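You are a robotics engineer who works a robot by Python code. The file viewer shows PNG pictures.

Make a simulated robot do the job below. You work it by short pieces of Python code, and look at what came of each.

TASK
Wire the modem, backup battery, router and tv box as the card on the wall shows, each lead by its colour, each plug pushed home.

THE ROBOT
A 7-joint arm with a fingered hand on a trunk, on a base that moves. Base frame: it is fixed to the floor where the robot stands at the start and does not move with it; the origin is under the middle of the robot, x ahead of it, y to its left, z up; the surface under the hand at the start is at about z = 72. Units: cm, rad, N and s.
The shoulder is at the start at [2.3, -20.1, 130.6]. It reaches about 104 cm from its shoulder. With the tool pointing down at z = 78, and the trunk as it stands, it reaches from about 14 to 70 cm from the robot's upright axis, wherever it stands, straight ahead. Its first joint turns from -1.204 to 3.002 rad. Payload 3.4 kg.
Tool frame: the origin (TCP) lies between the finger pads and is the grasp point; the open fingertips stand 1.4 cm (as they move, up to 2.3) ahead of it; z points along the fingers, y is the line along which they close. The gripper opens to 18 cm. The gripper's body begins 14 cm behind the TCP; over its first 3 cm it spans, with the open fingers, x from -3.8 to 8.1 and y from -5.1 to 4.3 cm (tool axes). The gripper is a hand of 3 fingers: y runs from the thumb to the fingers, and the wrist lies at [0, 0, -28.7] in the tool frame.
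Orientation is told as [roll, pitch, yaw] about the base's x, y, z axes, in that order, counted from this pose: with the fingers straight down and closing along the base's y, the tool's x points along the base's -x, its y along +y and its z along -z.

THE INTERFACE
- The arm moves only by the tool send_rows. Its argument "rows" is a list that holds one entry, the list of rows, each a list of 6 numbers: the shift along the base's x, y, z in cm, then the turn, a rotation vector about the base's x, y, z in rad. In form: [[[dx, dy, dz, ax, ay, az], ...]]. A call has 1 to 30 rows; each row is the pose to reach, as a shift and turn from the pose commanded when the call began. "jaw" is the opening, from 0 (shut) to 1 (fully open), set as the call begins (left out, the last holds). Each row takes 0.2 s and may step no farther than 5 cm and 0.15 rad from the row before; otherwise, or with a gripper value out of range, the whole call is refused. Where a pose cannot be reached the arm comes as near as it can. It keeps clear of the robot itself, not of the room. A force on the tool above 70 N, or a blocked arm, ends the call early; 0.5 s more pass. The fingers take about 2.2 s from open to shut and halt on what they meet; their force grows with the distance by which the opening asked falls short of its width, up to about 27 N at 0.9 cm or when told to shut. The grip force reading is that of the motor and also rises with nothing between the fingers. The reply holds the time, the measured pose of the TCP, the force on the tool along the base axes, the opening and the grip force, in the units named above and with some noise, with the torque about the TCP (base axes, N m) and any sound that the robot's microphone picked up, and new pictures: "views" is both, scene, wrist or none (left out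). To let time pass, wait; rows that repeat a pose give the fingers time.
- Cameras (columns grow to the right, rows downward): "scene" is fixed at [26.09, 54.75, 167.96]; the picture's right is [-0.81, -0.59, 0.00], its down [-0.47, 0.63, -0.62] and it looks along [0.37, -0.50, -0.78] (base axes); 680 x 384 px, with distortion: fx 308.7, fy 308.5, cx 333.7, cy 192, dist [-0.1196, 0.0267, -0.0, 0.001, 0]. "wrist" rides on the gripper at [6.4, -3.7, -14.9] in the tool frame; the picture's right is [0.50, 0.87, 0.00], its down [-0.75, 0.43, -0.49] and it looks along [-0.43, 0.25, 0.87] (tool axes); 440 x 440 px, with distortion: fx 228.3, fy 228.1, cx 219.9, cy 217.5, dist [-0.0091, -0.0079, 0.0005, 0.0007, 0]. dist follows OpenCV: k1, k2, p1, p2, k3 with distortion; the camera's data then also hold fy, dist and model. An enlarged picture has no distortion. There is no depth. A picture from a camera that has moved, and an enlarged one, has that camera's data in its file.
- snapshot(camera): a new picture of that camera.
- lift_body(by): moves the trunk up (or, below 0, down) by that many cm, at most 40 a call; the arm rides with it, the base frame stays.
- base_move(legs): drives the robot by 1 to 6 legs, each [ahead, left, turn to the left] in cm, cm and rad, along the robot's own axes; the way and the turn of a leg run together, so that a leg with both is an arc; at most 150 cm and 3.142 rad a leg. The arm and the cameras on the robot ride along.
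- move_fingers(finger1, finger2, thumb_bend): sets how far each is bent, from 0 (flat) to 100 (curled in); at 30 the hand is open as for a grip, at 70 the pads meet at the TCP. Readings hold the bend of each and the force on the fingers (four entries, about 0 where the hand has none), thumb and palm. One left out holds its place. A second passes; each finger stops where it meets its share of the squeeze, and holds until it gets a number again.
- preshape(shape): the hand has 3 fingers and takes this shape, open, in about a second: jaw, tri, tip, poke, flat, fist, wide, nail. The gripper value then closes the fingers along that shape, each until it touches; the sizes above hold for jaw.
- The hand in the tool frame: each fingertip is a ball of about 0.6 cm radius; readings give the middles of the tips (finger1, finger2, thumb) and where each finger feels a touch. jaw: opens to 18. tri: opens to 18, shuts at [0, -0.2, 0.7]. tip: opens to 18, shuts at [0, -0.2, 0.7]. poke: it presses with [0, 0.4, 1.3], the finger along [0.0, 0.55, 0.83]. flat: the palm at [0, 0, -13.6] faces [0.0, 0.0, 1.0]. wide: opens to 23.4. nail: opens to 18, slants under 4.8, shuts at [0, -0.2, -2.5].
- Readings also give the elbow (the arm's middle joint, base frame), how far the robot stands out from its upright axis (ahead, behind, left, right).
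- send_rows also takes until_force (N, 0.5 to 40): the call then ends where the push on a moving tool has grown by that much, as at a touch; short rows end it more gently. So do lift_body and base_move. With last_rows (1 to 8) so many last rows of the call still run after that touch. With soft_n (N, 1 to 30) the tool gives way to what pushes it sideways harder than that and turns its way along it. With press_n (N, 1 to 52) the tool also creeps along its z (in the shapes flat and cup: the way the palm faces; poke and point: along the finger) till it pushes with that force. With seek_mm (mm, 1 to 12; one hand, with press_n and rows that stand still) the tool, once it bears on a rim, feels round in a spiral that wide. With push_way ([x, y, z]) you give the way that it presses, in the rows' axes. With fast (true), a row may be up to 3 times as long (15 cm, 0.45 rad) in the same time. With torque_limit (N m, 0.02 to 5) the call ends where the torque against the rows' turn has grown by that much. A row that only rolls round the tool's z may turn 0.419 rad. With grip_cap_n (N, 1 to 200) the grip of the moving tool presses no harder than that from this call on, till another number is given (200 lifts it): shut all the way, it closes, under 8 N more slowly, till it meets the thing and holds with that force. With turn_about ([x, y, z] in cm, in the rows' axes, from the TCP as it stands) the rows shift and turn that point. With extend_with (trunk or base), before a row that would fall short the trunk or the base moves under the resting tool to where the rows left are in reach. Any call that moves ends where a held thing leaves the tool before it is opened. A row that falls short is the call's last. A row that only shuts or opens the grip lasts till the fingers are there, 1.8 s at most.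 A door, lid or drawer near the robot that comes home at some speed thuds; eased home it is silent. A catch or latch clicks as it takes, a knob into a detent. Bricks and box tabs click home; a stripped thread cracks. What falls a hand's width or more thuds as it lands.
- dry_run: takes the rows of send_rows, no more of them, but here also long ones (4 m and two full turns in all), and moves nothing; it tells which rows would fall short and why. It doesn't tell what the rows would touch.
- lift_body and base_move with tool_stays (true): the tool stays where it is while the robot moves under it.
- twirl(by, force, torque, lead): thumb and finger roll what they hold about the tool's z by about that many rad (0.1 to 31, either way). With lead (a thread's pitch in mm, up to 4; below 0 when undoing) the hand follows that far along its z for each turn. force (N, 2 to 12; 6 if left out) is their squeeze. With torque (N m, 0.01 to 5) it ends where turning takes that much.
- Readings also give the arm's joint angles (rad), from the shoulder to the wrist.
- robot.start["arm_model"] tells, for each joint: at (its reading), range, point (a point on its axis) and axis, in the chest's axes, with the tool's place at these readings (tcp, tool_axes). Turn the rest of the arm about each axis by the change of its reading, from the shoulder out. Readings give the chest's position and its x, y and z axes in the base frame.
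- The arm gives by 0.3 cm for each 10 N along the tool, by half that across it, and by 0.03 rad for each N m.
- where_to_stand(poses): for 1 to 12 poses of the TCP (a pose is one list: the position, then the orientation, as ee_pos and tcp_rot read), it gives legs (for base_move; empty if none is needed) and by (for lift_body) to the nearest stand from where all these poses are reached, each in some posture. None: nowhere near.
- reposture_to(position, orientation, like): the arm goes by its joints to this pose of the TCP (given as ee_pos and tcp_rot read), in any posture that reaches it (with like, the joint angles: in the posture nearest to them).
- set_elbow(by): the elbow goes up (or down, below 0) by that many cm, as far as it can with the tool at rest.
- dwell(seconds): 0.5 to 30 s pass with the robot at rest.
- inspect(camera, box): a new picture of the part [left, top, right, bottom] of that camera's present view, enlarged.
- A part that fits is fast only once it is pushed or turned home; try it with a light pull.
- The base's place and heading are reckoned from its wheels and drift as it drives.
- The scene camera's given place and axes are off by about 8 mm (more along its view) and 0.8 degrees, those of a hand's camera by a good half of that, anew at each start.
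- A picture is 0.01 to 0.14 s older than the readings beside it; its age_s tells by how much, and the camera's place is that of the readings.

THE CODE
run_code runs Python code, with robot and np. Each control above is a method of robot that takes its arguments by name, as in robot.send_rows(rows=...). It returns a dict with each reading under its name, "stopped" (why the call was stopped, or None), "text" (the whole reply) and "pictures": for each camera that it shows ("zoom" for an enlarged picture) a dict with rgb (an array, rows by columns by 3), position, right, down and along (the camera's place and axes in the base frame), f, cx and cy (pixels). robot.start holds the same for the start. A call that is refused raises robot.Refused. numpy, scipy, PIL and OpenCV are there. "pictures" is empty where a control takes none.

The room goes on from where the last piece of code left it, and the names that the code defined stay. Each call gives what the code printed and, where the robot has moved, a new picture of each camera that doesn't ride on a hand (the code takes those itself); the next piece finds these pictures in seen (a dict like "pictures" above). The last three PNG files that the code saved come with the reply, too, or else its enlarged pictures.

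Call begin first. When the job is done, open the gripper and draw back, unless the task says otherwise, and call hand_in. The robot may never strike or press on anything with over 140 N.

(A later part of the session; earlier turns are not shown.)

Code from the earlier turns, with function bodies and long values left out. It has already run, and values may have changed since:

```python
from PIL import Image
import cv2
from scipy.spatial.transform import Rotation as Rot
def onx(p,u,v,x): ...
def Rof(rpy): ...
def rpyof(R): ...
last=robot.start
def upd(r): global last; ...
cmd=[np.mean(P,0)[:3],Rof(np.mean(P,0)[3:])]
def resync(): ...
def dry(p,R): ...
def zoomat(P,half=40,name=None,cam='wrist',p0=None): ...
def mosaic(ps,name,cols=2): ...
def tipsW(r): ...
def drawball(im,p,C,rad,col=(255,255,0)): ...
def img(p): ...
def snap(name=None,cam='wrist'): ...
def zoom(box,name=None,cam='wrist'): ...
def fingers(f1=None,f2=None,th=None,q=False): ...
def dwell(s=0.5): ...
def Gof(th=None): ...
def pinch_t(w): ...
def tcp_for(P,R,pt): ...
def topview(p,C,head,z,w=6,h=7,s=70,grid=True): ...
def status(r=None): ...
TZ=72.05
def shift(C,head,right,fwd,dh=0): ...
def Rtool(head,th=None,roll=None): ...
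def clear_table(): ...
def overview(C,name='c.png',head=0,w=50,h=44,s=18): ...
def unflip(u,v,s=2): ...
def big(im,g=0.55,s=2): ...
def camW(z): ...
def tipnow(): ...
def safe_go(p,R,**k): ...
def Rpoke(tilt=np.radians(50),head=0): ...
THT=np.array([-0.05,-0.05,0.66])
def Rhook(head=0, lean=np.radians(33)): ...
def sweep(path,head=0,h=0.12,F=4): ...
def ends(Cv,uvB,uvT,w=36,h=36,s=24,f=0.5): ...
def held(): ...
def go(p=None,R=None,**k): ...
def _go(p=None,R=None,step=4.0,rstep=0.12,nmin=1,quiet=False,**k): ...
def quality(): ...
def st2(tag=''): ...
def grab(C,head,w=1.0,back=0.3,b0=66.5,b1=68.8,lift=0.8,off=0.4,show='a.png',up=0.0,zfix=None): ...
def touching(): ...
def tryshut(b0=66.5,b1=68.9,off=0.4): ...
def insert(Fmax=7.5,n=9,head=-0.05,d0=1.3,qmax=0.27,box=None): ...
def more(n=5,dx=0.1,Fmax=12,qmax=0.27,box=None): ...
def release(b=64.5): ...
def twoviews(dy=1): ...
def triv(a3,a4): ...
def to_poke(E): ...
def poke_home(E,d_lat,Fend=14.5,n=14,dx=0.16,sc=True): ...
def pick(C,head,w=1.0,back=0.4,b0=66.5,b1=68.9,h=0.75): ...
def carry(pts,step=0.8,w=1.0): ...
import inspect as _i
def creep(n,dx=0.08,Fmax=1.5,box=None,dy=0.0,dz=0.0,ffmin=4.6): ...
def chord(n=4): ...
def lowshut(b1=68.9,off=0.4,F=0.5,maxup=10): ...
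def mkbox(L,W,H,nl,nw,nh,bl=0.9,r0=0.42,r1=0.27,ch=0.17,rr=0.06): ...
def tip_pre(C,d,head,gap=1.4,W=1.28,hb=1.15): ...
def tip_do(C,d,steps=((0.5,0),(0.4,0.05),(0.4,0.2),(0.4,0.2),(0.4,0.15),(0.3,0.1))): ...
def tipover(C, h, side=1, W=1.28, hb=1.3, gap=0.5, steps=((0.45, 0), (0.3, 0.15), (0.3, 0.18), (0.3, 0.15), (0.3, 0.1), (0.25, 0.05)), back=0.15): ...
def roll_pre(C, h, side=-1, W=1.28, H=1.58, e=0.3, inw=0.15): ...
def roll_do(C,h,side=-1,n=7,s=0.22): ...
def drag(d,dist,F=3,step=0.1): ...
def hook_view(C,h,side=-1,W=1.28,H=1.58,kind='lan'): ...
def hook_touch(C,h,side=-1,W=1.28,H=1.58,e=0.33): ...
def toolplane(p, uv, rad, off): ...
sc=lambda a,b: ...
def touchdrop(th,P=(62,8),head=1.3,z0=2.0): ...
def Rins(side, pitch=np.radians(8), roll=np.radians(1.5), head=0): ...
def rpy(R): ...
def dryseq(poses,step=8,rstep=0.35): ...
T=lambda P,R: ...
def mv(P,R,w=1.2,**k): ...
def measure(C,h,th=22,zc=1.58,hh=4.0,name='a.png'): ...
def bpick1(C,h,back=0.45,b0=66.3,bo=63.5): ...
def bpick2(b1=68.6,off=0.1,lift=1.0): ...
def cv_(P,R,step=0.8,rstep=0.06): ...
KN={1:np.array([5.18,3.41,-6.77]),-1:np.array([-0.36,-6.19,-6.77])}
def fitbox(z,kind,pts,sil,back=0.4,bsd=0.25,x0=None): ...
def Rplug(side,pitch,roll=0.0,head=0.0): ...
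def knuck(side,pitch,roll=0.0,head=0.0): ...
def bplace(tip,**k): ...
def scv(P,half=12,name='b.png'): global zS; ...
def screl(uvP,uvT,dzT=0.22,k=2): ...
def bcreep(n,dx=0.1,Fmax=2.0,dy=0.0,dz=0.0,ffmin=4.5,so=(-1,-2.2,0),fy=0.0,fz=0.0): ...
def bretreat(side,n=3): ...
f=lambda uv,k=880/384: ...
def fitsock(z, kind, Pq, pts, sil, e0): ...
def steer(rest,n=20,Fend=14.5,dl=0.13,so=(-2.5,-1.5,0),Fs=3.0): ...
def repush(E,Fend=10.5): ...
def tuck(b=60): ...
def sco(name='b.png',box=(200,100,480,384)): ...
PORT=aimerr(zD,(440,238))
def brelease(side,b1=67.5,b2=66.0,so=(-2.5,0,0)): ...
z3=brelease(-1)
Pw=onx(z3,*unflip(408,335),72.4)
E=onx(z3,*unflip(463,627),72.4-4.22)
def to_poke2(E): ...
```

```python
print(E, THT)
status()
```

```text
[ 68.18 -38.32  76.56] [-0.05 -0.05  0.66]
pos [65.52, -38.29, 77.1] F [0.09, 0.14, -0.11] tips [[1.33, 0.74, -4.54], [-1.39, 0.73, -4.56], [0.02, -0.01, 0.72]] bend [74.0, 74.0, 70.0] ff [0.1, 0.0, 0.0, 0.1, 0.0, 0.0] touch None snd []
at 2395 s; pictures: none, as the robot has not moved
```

```python
R=Rpoke(); go(E+[-1.2,0,-0.05]-R@THT,R,step=0.3,quiet=True,until_force=3); dwell(); print(last['mean force'],last.get('touch'))
rest=steer((-0.25,-0.15),n=16,Fend=12.5,so=(-2.5,0,0))
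```

```text
[0.24, 0.06, 0.15] None
cmd [ 66.63 -38.27  76.97] ee [66.66, -38.23, 77.07] F [0.32, 0.03, 0.18] ff 0.1 0.1 heard None touch None
cmd [ 66.75 -38.27  76.97] ee [66.63, -38.24, 76.89] F [0.1, -0.3, 0.0] ff 0.0 0.1 heard None touch None
cmd [ 66.87 -38.27  76.97] ee [66.89, -38.17, 76.95] F [-1.28, 0.15, 0.27] ff 0.1 0.6 heard None touch [None, [-0.03, 0.35, 1.26]]
cmd [ 67.02 -38.4   76.84] ee [67.01, -38.23, 76.84] F [-2.92, 0.29, -0.25] ff 0.0 1.5 heard None touch [None, [0.02, 0.23, 1.1]]
cmd [ 67.17 -38.52  76.82] ee [66.88, -38.41, 76.8] F [-6.64, 0.37, 0.29] ff 0.0 3.0 heard None touch [None, [-0.03, 0.31, 1.11]]
cmd [ 67.32 -38.52  76.82] ee [67.03, -38.43, 76.82] F [-8.76, 0.22, 0.28] ff 0.0 3.8 heard None touch [None, [0.01, 0.24, 1.09]]
cmd [ 67.47 -38.52  76.82] ee [67.04, -38.5, 76.68] F [-10.03, 0.44, 0.25] ff 0.0 5.1 heard None touch [None, [0.0, 0.35, 1.1]]
cmd [ 67.62 -38.52  76.82] ee [67.4, -38.4, 76.81] F [-8.0, -0.02, -0.17] ff 0.0 3.9 heard snap touch [None, [0.03, 0.22, 1.1]]
cmd [ 67.77 -38.52  76.82] ee [67.41, -38.45, 76.7] F [-9.31, -0.25, 0.26] ff 0.1 3.7 heard None touch [None, [0.06, 0.3, 0.97]]
cmd [ 67.92 -38.52  76.82] ee [67.55, -38.46, 76.8] F [-11.17, -0.87, 1.32] ff 0.1 5.5 heard None touch [None, [-0.05, 0.18, 1.13]]
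cmd [ 68.07 -38.52  76.82] ee [67.58, -38.63, 76.82] F [-12.52, -0.62, 0.83] ff 0.0 6.4 heard None touch [None, [0.01, 0.23, 0.96]]
went 0.9500000000000028 rest [0. 0.]
at 2413 s; pictures: scene, a.png
```

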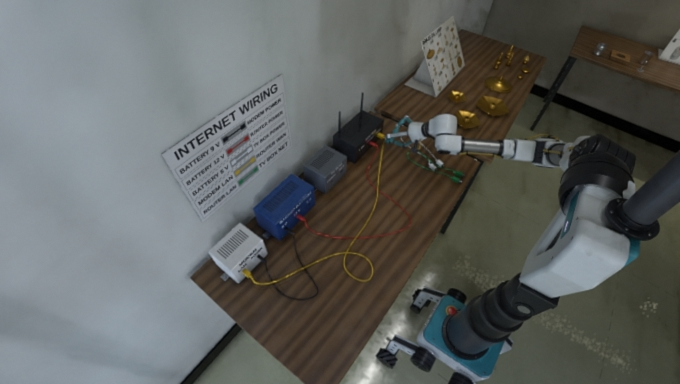

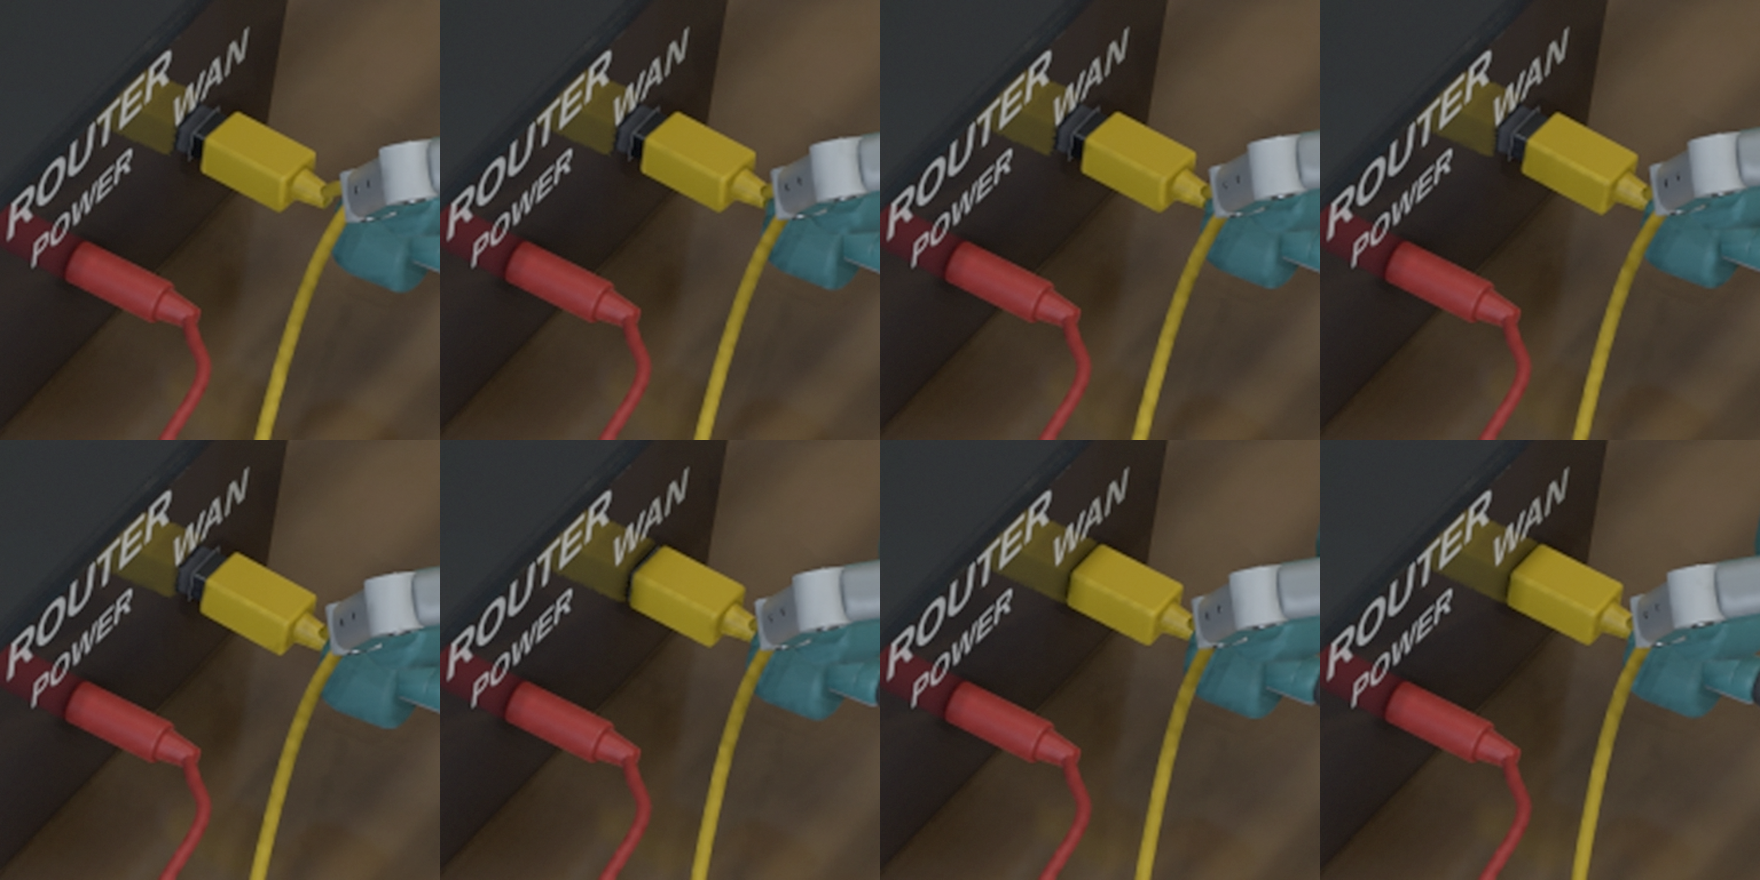

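```python
go(cmd[0]+[-2.5,0,0],step=0.4,quiet=True); dwell(); resync()
a=scv(PORT+[-1.5,0,0],8,None)
go(cmd[0]+[-3,0,10],step=1.5,quiet=True); dwell(); resync()
Image.fromarray(a).save('a.png')
sco()
print(last['text'])
```

```text
time_s: 2418.3
ee_pos: [62.65, -38.58, 86.82]
tcp_rot: [0.874, 0.003, -1.576]
force: [0.0, 0.7, -0.3]
mean force: [-0.26, -0.07, -0.18]
wrist_torque: [-0.02, 0.02, -0.01]
gripper_width: 0.0
gripper_force: 0.0
shape: poke
bend: [74.0, 74.0, 70.0]
finger forces: [0.0, 0.0, 0.1, 0.0, 0.0, 0.1]
fingertips: [[1.33, 0.74, -4.54], [-1.39, 0.73, -4.56], [-0.01, 0.06, 0.73]]
joint angles: [0.066, 1.143, -0.305, 2.142, 0.426, -0.909, 0.869]
elbow: [7.35, -52.47, 103.75]
trunk travel left (down, up): [-31.1, 23.1]
robot x, y, heading: [-0.06, 2.19, 0.002]
stands out: [63.9, 28.4, 26.1, 63.9]
chest position: [2.12, 1.46, 120.36]
chest axes: [[0.9979, 0.0017, -0.0652], [-0.0014, 1.0, 0.0055], [0.0652, -0.0054, 0.9979]]
at 2418 s; pictures: scene, a.png, b.png
```

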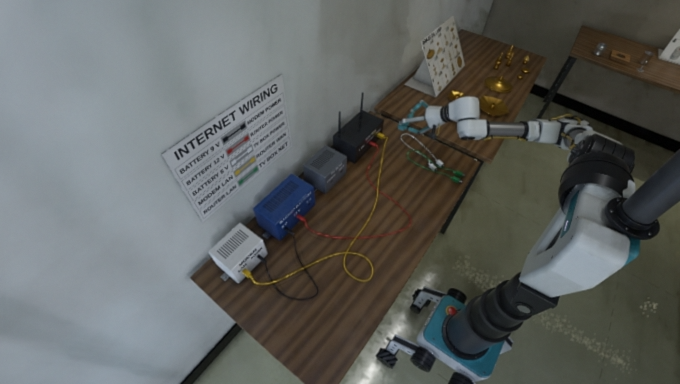

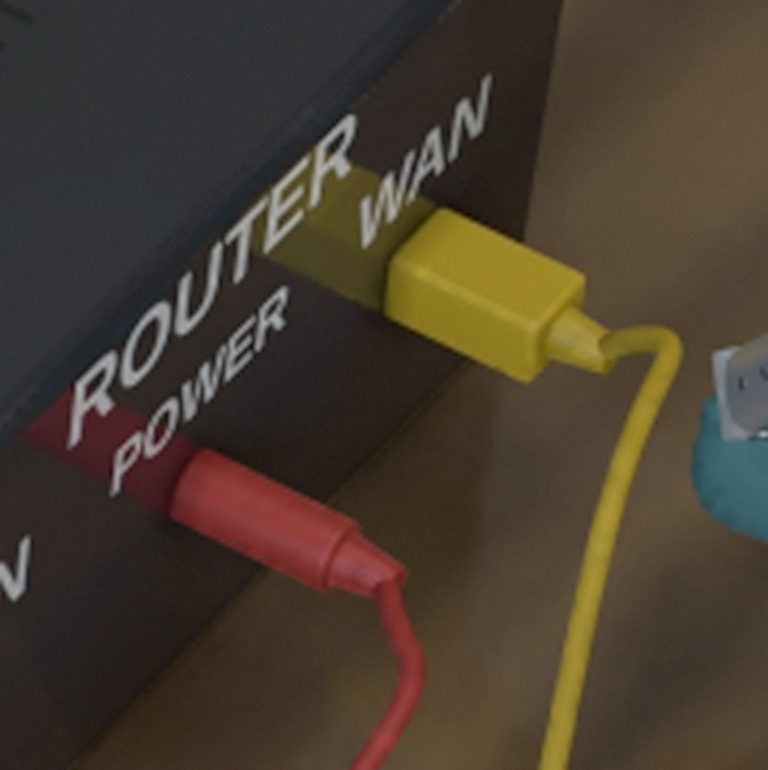

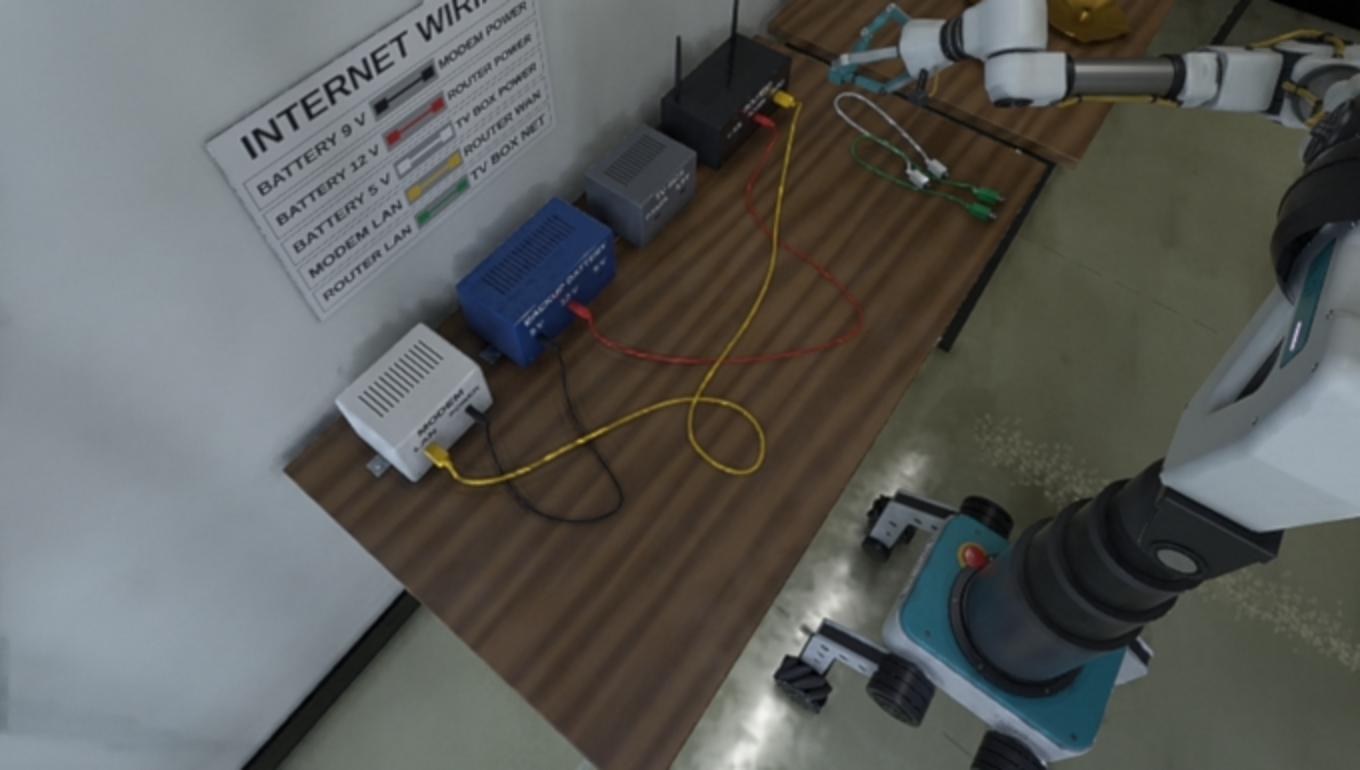

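```python
r=safe_go([48,-40,92],Rtool(0,np.radians(5),0),step=2,quiet=True); dwell()
z=overview(np.array([47,-42,TZ]),'b.png',w=36,h=44,s=24)
Image.fromarray(big(snap()['rgb'],0.9)).save('a.png')
print(last['elbow'],last['joint angles'])
```

```text
[12.99, -54.4, 111.89] [0.649, 1.293, -0.449, 2.166, 1.4, -1.761, -0.346]
at 2421 s; pictures: scene, b.png, a.png
```

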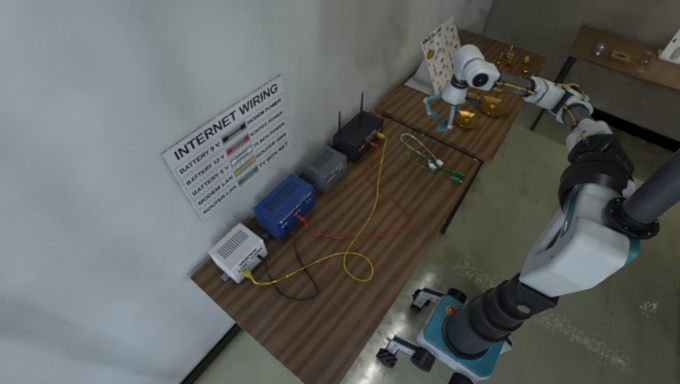

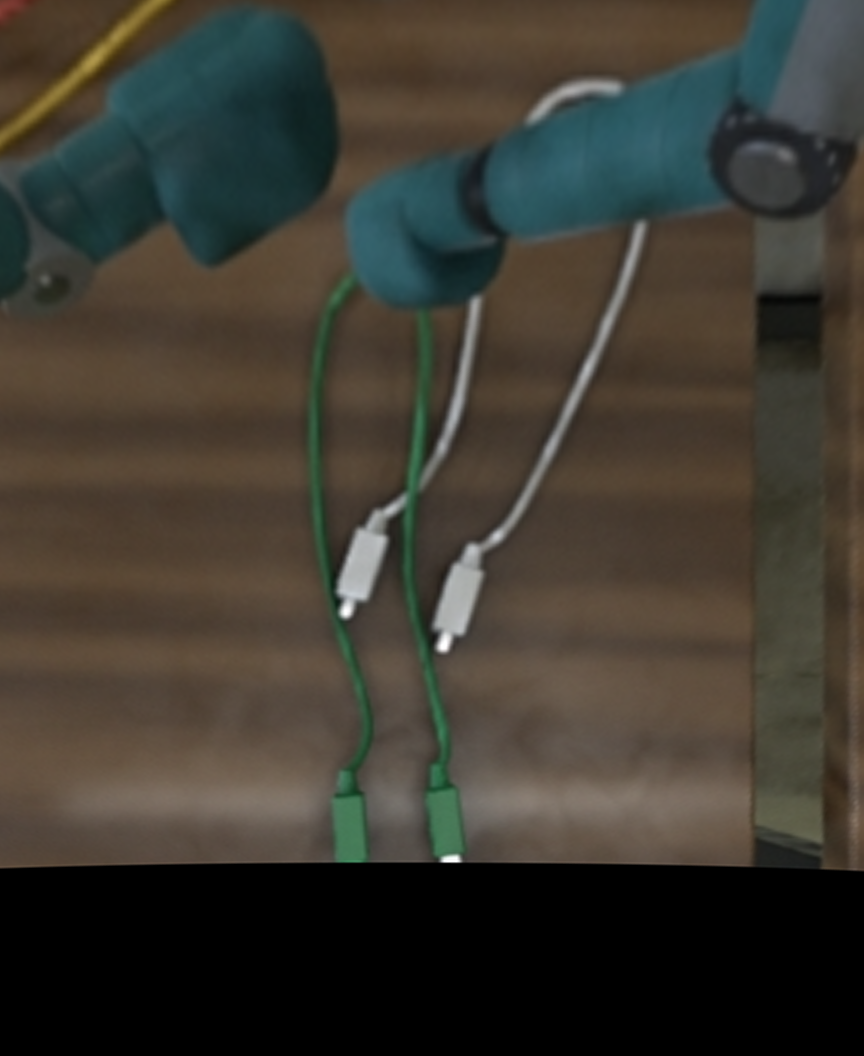

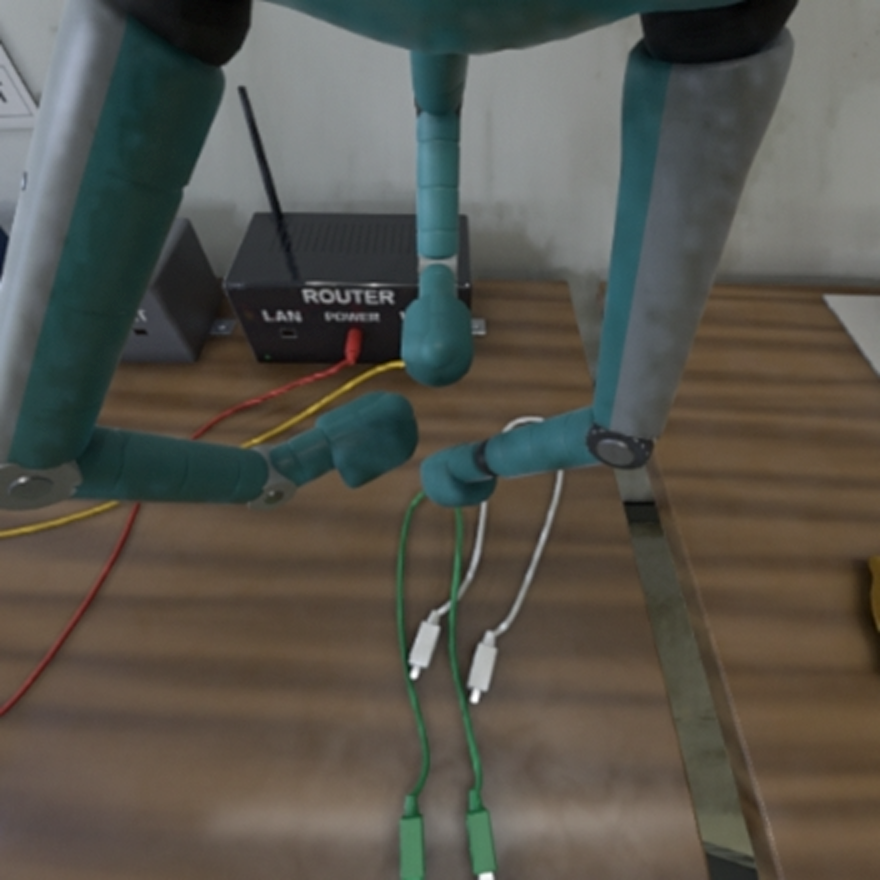

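```python
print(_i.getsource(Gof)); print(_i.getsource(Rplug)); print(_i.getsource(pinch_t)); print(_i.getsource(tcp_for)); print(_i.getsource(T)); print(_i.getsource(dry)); print(KN)
for j in robot.start['arm_model']['joints'] if 'joints' in robot.start['arm_model'] else []: print(j['range'])
R=Rtool(0); print('cam',R@np.array([6.4,-3.7,-14.9]),'wrist',R@np.array([0,0,-28.7]),'kn',R@KN[1],R@KN[-1])
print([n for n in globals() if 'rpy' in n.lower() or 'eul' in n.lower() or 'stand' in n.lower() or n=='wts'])
```

```text
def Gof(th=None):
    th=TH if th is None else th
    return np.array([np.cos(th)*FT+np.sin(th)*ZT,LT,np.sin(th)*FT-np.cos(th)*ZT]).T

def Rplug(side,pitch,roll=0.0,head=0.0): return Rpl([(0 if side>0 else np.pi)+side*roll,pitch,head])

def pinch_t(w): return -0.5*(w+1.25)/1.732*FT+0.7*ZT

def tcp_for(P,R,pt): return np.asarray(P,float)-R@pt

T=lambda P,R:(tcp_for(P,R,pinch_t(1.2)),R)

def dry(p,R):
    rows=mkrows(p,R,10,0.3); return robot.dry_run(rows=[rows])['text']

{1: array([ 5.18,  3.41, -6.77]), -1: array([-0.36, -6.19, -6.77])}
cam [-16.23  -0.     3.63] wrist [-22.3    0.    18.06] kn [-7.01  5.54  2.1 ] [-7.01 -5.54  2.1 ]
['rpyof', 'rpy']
at 2421 s; pictures: none, as the robot has not moved
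```

```python
print(robot.start['arm_model'])
def pose(P,R):
    p,R=T(np.array(P,float),R); return [*map(float,p),*map(float,rpyof(R))]
hB=np.radians(-173); CB=np.array([34.3,-42.6,TZ])
print(pose(CB+[0,0,1.5],Rtool(hB)))
r=robot.where_to_stand(poses=[pose(CB+[0,0,1.5],Rtool(hB)),pose(CB+[0,0,5],Rtool(hB,np.radians(22))),pose(CB+[0,0,8],Rtool(hB))]); print(r['text'][:400])
dryseq([T(CB+[0,0,14],Rtool(-np.pi/2,np.radians(22))),T(CB+[0,0,12],Rtool(hB,np.radians(22))),T(CB+[0,0,4],Rtool(hB,np.radians(22))),T(CB+[0,0,1.5],Rtool(hB))])
```

```text
{'at': [1.65073, 1.75353, -1.54008, 2.08689, 1.60256, -1.66487, -1.23796], 'range': [[-1.15192, 2.96706], [-0.40143, 2.56563], [-2.56563, 2.56563], [0.03491, 2.51327], [-2.86234, 2.86234], [-2.00713, 2.00713], [-3.00197, 3.00197]], 'point': [[1.86, -11.77, 0.13], [1.86, -19.26, 0.18], [-0.24, -30.61, 0.08], [-1.98, -57.68, 0.22], [9.74, -56.99, 1.52], [34.6, -55.34, 4.06], [34.67, -55.41, -1.43]], 'axis': [[-0.0001, -1.0, 0.0064], [0.0809, -0.0064, -0.9967], [-0.1812, -0.9834, -0.0084], [-0.111, 0.012, 0.9937], [0.9393, 0.3278, 0.101], [0.3279, -0.9446, 0.0161], [0.0121, -0.0128, -0.9998]], 'slides': [False, False, False, False, False, False, False], 'tcp': [34.95, -55.71, -24.65], 'tool_axes': [[-0.9999, -0.0014, -0.0121], [-0.0012, 0.9999, -0.0128], [0.0121, -0.0128, -0.9998]]}
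[34.39816282803325, -42.58794712026295, 74.54017966459928, 0.5531507973057883, -0.73829530199472, 2.521409724236256]
legs: []
by: -10.0
13 rows: would fall short: row 5 (row 5: joint 4, 6 at its end (1 is at the shoulder); short by 1.6 cm and 0.157 rad; another posture of the arm reaches the last pose; with extend_with the robot looks for a place from which the rows are in reach)
at 2421 s; pictures: scene
```

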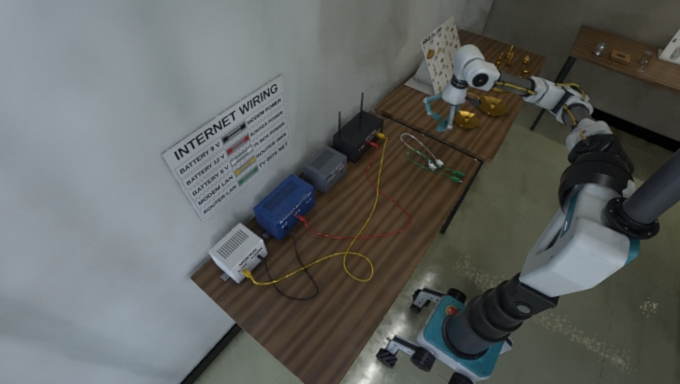

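```python
t22=np.radians(22); t5=np.radians(5)
P0=np.array([48,-44,92.])
dryseq([T(P0,Rtool(-np.pi/2,t5)),T(P0,Rtool(hB,t22)),T(CB+[0,0,12],Rtool(hB,t22)),T(CB+[0,0,4],Rtool(hB,t22)),T(CB+[0,0,4],Rtool(hB)),T(CB+[0,0,1.5],Rtool(hB))])
```

```text
16 rows: every row is in reach

at 2421 s; pictures: scene
```

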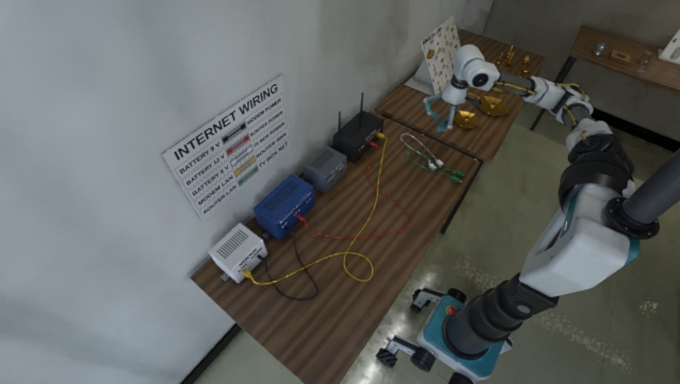

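```python
r=safe_go([60,-22,94],Rtool(0,t5),step=2,quiet=True); dwell()
p=snap()
def gridtop(p,C,w=40,h=40,s=22,z=TZ+0.2):
    im=topview(p,C,0,z,w,h,s,grid=False).copy(); H,W=im.shape[:2]
    for x in range(30,90,5):
        for y in range(-60,55,5):
            u=int(W/2-(y-C[1])*s); v=int(H/2-(x-C[0])*s)
            if 0<=u<W and 0<=v<H:
                cv2.drawMarker(im,(u,v),(0,255,255),cv2.MARKER_CROSS,7,1)
                if x%10==0 and y%10==0: cv2.putText(im,'%d,%d'%(x,y),(u+3,v-3),0,0.45,(0,255,255),1)
    return im
Image.fromarray(gridtop(p,[58,-20],44,36)).save('a.png')
sco(box=(260,90,460,260))
```

```text
at 2425 s; pictures: scene, a.png, b.png
```

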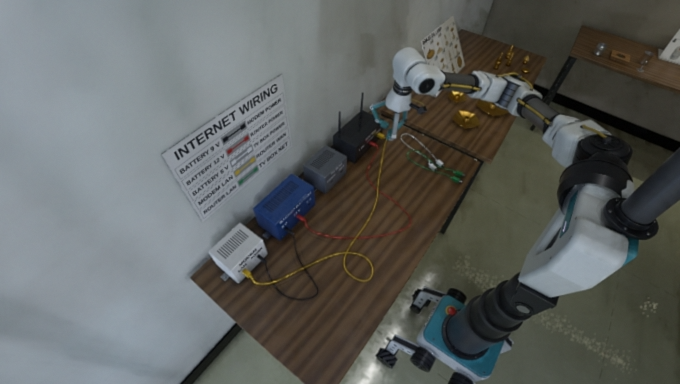

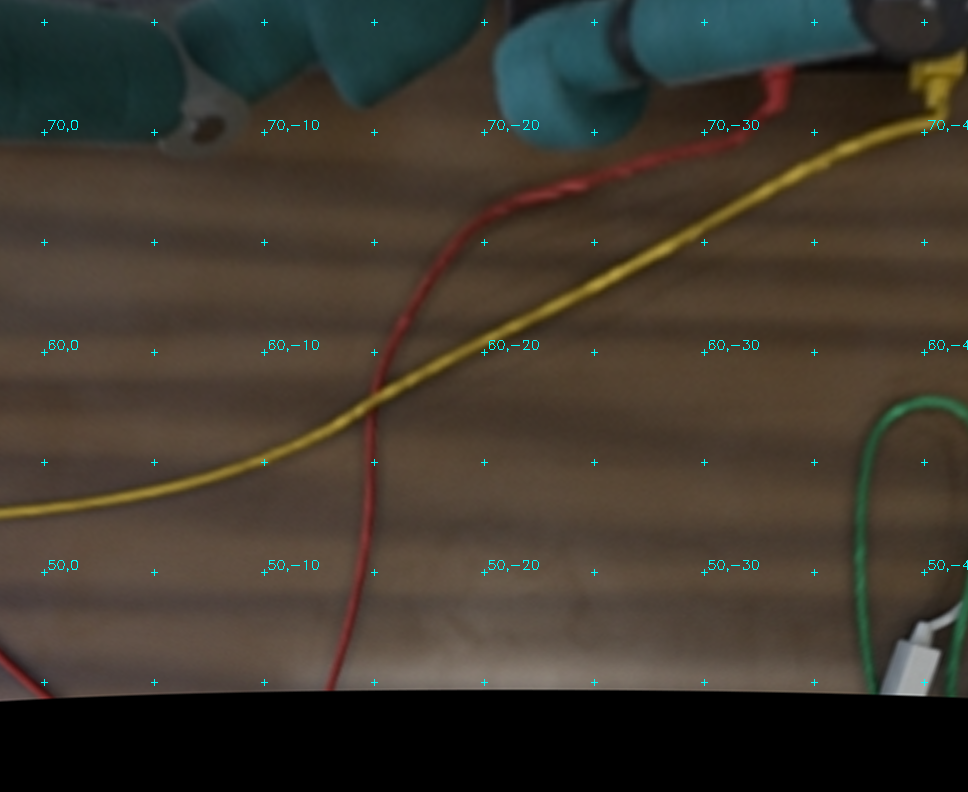

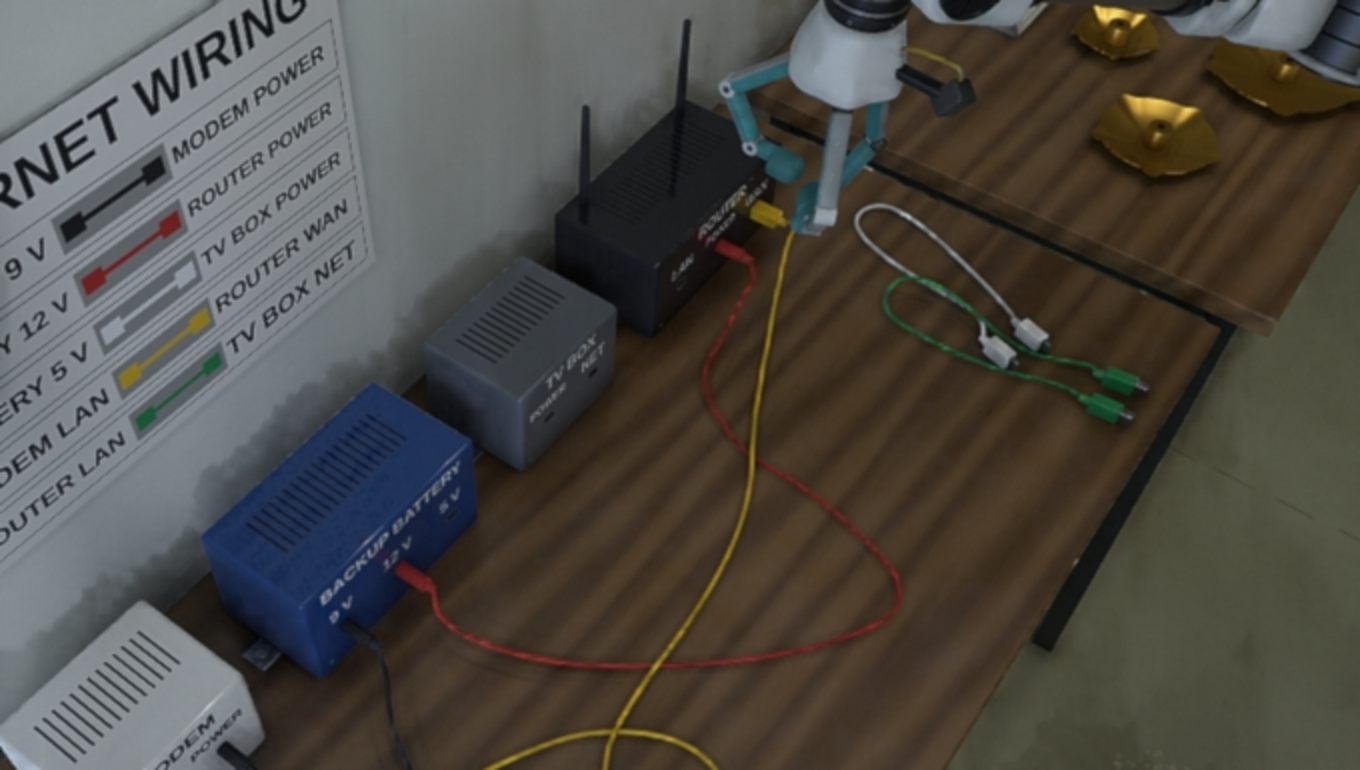

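```python
for h in [0,0.5,-0.5]:
    R=Rhook(h); print(h,[ (R@(np.array(k)-THT)).round(1).tolist() for k in [[8.1,4.7,-5.5],[-8.1,4.7,-5.5],[1.33,.74,-4.5],[0,-5.7,-7],[6.4,-3.7,-14.9],[0,0,-28.7]]])
```

```text
0 [[-7.3, -8.2, 2.6], [-7.3, 8.0, 2.6], [-3.5, -1.4, 3.9], [0.6, -0.0, 9.5], [-5.4, -6.4, 15.0], [-16.0, -0.0, 24.6]]
0.5 [[-2.5, -10.7, 2.6], [-10.3, 3.5, 2.6], [-2.4, -2.9, 3.9], [0.5, 0.2, 9.5], [-1.7, -8.3, 15.0], [-14.0, -7.7, 24.6]]
-0.5 [[-10.3, -3.6, 2.6], [-2.6, 10.6, 2.6], [-3.7, 0.5, 3.9], [0.5, -0.3, 9.5], [-7.8, -3.1, 15.0], [-14.1, 7.6, 24.6]]
at 2425 s; pictures: none, as the robot has not moved
```

```python
sweep([(69.0,-19.5),(60,-23.5),(52.5,-26.5)],0,F=4)
print(last['elbow'])
r=safe_go([60,-22,94],Rtool(0,t5),step=2,quiet=True); dwell()
Image.fromarray(gridtop(snap(),[58,-20],44,36)).save('a.png')
sco(box=(230,90,480,300))
```

```text
Traceback (most recent call last):
  File "code242", line 1, in <module>
    sweep([(69.0,-19.5),(60,-23.5),(52.5,-26.5)],0,F=4)
    ~~~~~^^^^^^^^^^^^^^^^^^^^^^^^^^^^^^^^^^^^^^^^^^^^^^
  File "code65", line 5, in sweep
    go(p0+[0,0,0.8]-R@THT,R,step=0.7,until_force=3,quiet=True); down(2.5,1.6); print('tip at touch',tipsW(last)[2])
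                                                                ~~~~^^^^^^^^^
  File "code35", line 7, in down
    r=upd(robot.send_rows(rows=[rows],until_force=F)); dwell(); resync()
                                                                ~~~~~~^^
  File "code4", line 7, in resync
    cmd[0],cmd[1]=pose()
                  ~~~~^^
TypeError: pose() missing 2 required positional arguments: 'P' and 'R'
at 2436 s; pictures: scene
```

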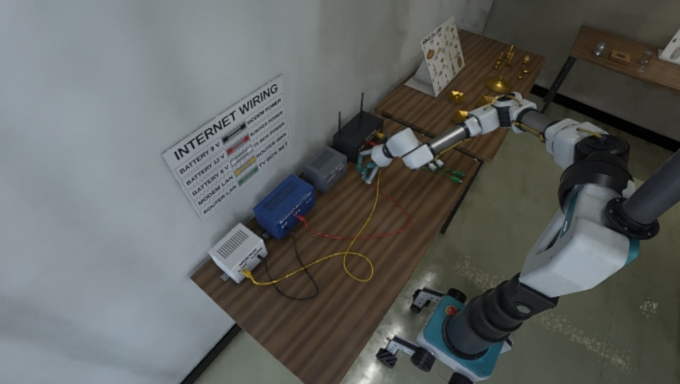

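```python
pose6=pose
def pose(): return np.array(last['ee_pos'],float),Rof(last['tcp_rot'])
resync()
def sweep_on(path,head=0,h=0.12,F=4):
    R=Rhook(head)
    go(cmd[0]+[0,0,h],nmin=2,quiet=True); dwell(); clear_table(); z=cmd[0][2]
    for q in path[1:]:
        p=np.array([*q,0])-R@THT; p[2]=z; go(p,R,step=0.3,until_force=F)
    d=np.array(path[-2])-np.array(path[-1]); d=d/np.linalg.norm(d)
    go(cmd[0]+[0.5*d[0],0.5*d[1],0.2],quiet=True); go(cmd[0]+[0,0,9],step=1.5,quiet=True)
sweep_on([(69.0,-19.5),(60,-23.5),(52.5,-26.5)])
print(last['elbow'])
r=safe_go([60,-22,94],Rtool(0,t5),step=2,quiet=True); dwell()
Image.fromarray(gridtop(snap(),[58,-20],44,36)).save('a.png')
sco(box=(230,90,480,300))
```

```text
t 2444.8 pos [59.61, -23.53, 73.18] rot [-0.578, 0.002, 1.569] F [-0.1, -1.1, -0.1] w 0.0 gf 0.2 stop None
t 2450.7 pos [51.96, -26.58, 73.2] rot [-0.578, 0.002, 1.569] F [1.7, -0.2, 0.7] w 0.0 gf 0.1 stop None
[14.87, -54.43, 113.59]
at 2458 s; pictures: scene, a.png, b.png
```

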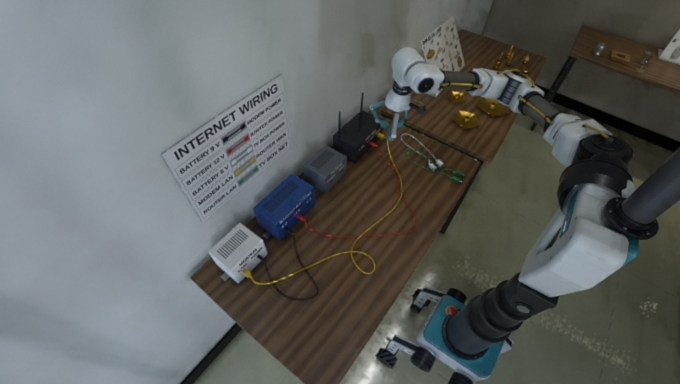

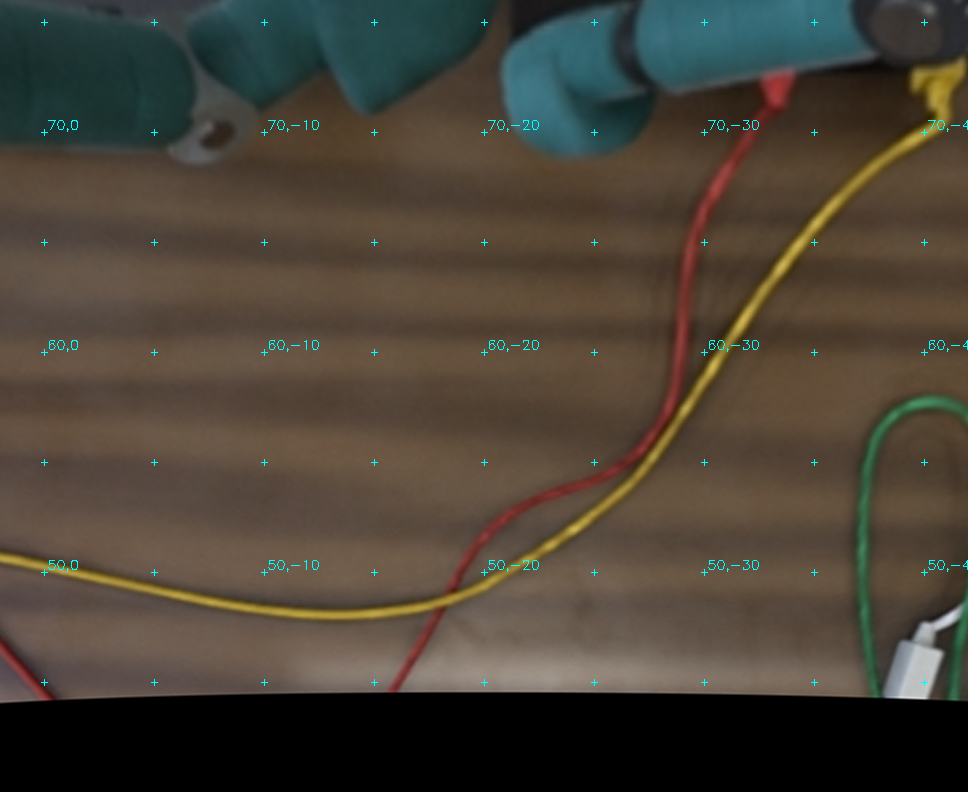

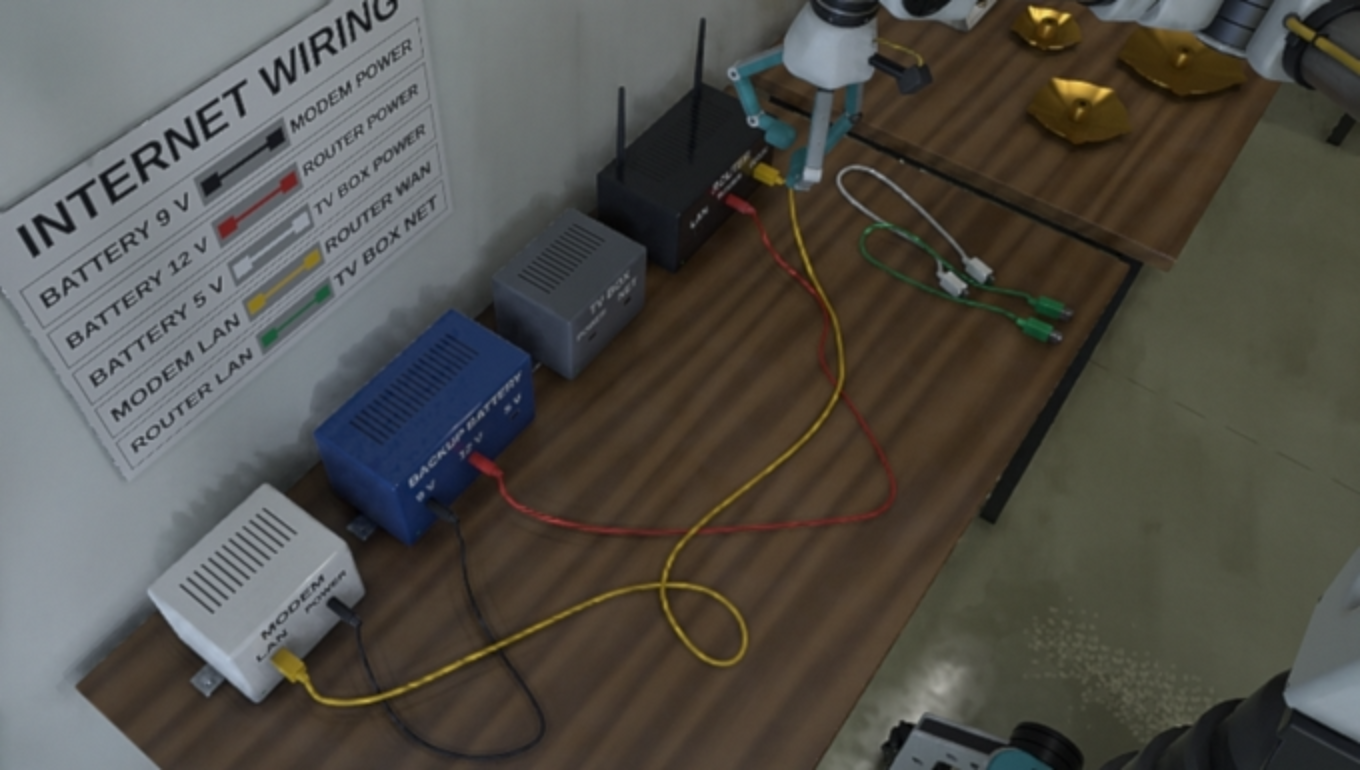

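```python
mv(P0,Rtool(0,t5)); tuck()
mv(P0,Rtool(-np.pi/2,t5)); mv(P0,Rtool(hB,t22)); print(last['elbow'],last['joint angles'])
mv(CB+[0,0,12],Rtool(hB,t22)); print(last['elbow'],last['joint angles'])
z=measure(CB,hB); print(last['elbow'],last['joint angles'])
```

```text
[[2.52, 1.37, 0.72], [-1.39, 0.73, -4.56], [-0.08, -2.94, 0.8]]
[22.33, -51.77, 120.1] [1.573, 1.15, -1.492, 1.682, 1.707, -1.951, 2.536]
[11.39, -55.62, 119.38] [1.391, 1.447, -1.534, 2.135, 1.641, -1.744, 2.674]
[13.34, -55.63, 117.23] [1.262, 1.393, -1.595, 2.068, 1.529, -1.592, 2.658]
at 2478 s; pictures: scene, a.png
```

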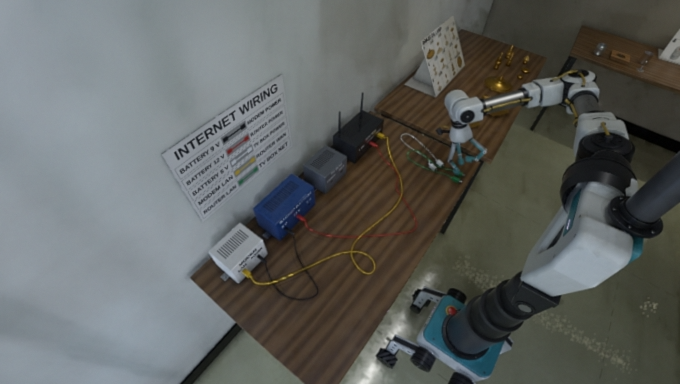

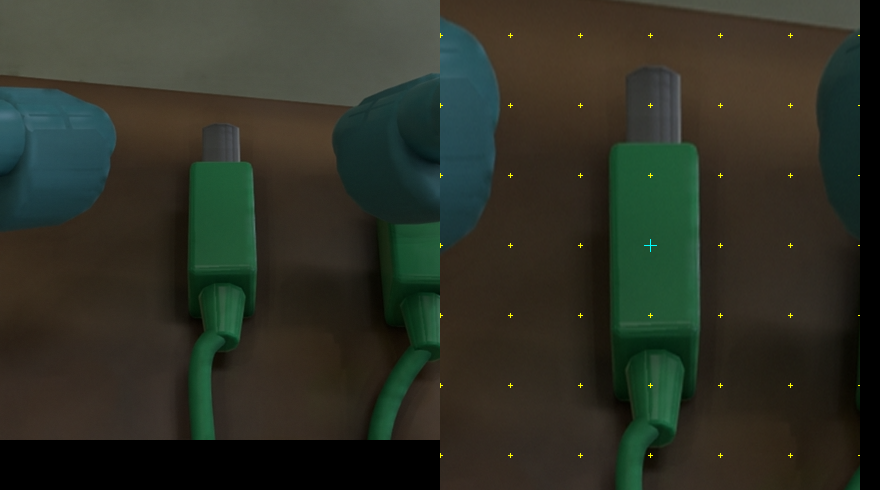

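```python
CB,hB=shift(CB,hB,0.06,0.13,0.005); KIND='lan'
bpick1(CB,hB,back=0.55,bo=64.3); print(last['elbow'],last['joint angles'])
```

```text
down z 74.69 F [0.43, 0.2, -0.04] ff 0.0 0.0 tipz [73.54 73.36] q None tips [1.63, 1.02, 0.71] [0.06, -2.0, 0.82]
near z 74.7 F [-0.22, -0.1, 0.57] ff 0.1 0.1 tipz [73.65 73.56] q None tips [1.33, 0.78, 0.72] [-0.02, -1.6, 0.85]
[27.26, -47.67, 113.55] [1.367, 0.965, -1.874, 1.503, 1.808, -1.859, 2.517]
at 2485 s; pictures: scene, a.png
```

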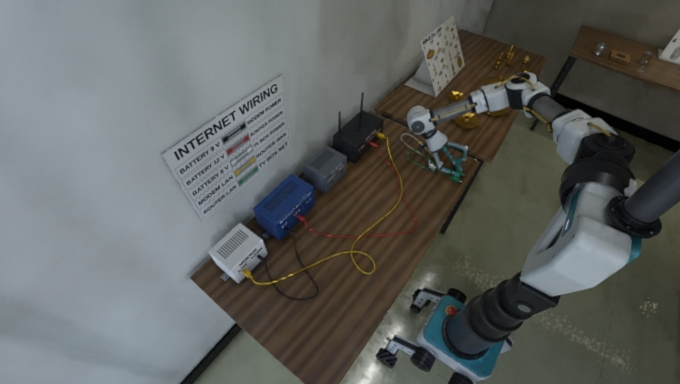

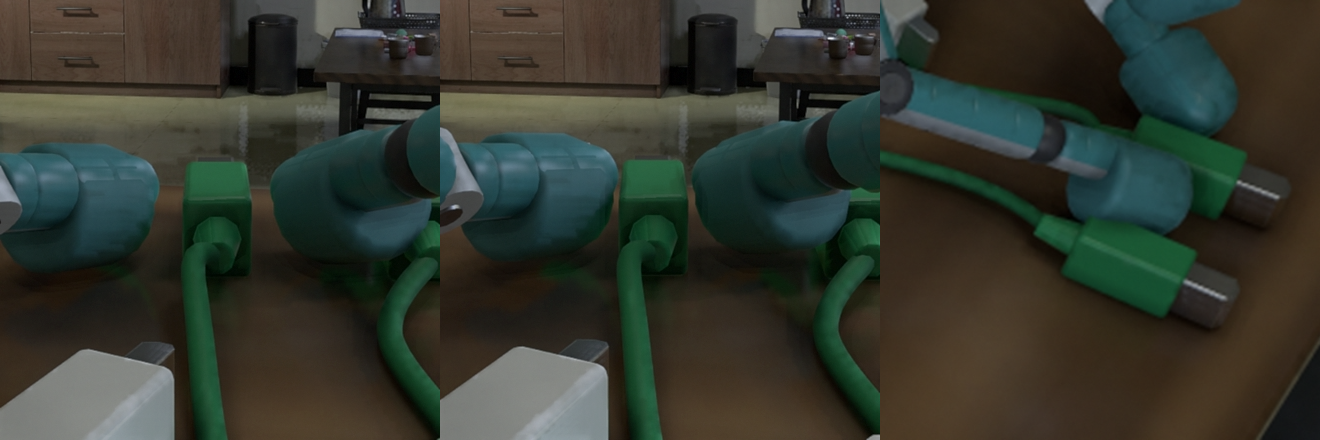

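```python
bpick2(b1=68.6)
```

```text
touch z 73.82 F [-0.37, -0.39, 0.36] ff 0.1 0.5 tipz [72.77 72.8 ] q None tips [1.33, 0.78, 0.72] [0.01, -1.54, 0.66]
[None, None, [0.45, -1.64, 1.48]]
free 1 z 73.81 F [0.07, 0.05, -0.1] ff 0.0 0.0 tipz [72.76 72.85] q None tips [1.33, 0.78, 0.72] [-0.08, -1.46, 0.72]
shut z 73.8 F [-0.11, 0.22, -0.14] ff 7.7 7.7 tipz [72.9  72.86] q -0.01 tips [0.98, 0.69, 0.8] [0.09, -1.19, 0.67]
chord 1.24 skew 0.07 touch z 0.79 0.70 ff 7.8 7.6
chord 1.19 skew -0.00 touch z 0.75 0.71 ff 7.7 7.7
at 2505 s; pictures: scene, a.png
```

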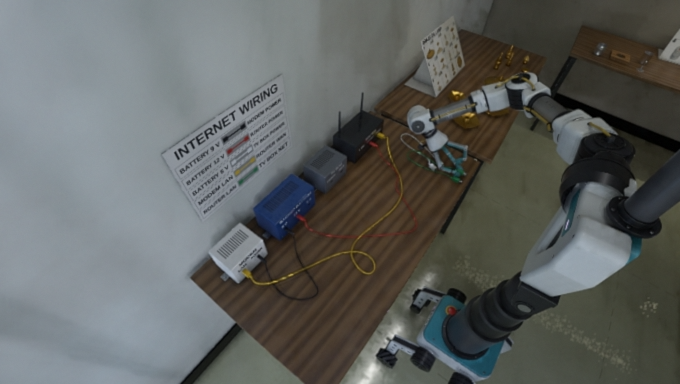

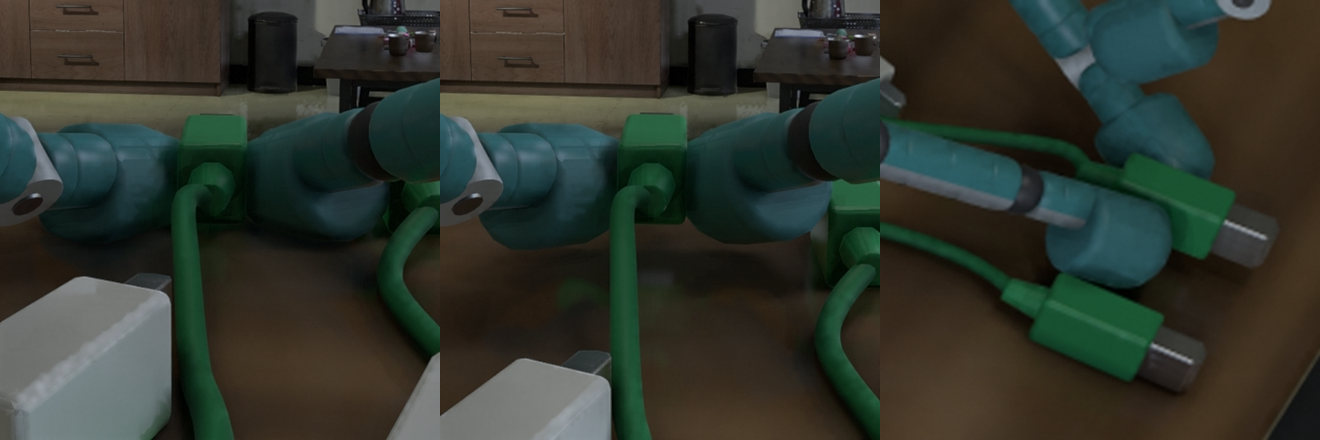

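```python
d=np.radians
way=[(np.array([35.5,-42.6,79.]),Rtool(hB)),(np.array([43,-46,86.]),Rtool(d(-150))),(np.array([52,-46,88.]),Rtool(d(-90))),(np.array([60,-36,88.]),Rtool(d(-40))),(np.array([62,-22,86.]),Rtool(0))]
dryseq([T(*w) for w in way]+[T(np.array([62,-11.5,84.]),Rins(-1)),T(np.array([69,-11.5,77.]),Rins(-1))])
r=robot.where_to_stand(poses=[pose6([62,-11.5,84.],Rins(-1)),pose6([69,-11.5,77.],Rins(-1))]); print(r['text'][:400])
```

```text
18 rows: every row is in reach

legs: []
by: 0.0
at 2505 s; pictures: scene
```

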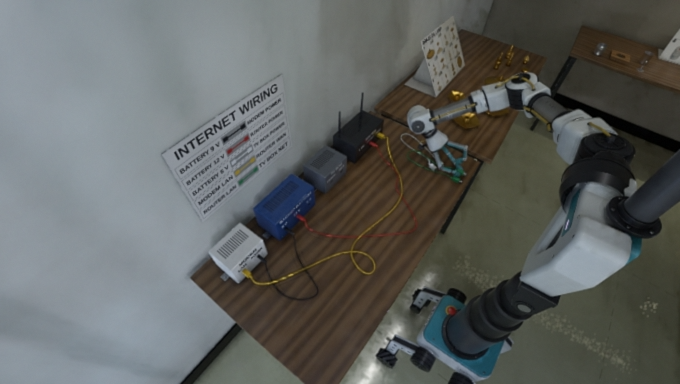

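```python
ims=[]
def scb(box=(340,90,500,230)): return zoom(list(box),cam='scene')['rgb']
for w in way[:3]:
    ok=cv_(*w); ims.append(scb()); print(last['elbow'],last['joint angles'],last['finger forces'][0])
    if not ok: break
Image.fromarray(np.vstack(ims)).resize((1020,576*len(ims))).save('a.png')
```

```text
[27.4, -48.51, 117.72] [1.557, 0.984, -2.005, 1.564, 1.902, -1.885, 2.529] 7.7
[30.9, -45.3, 122.07] [1.721, 0.86, -2.115, 1.541, 1.749, -1.986, 2.213] 7.7
[29.33, -46.83, 124.85] [1.881, 0.902, -2.323, 2.033, 1.086, -1.827, 1.688] 7.7
at 2517 s; pictures: scene, a.png
```

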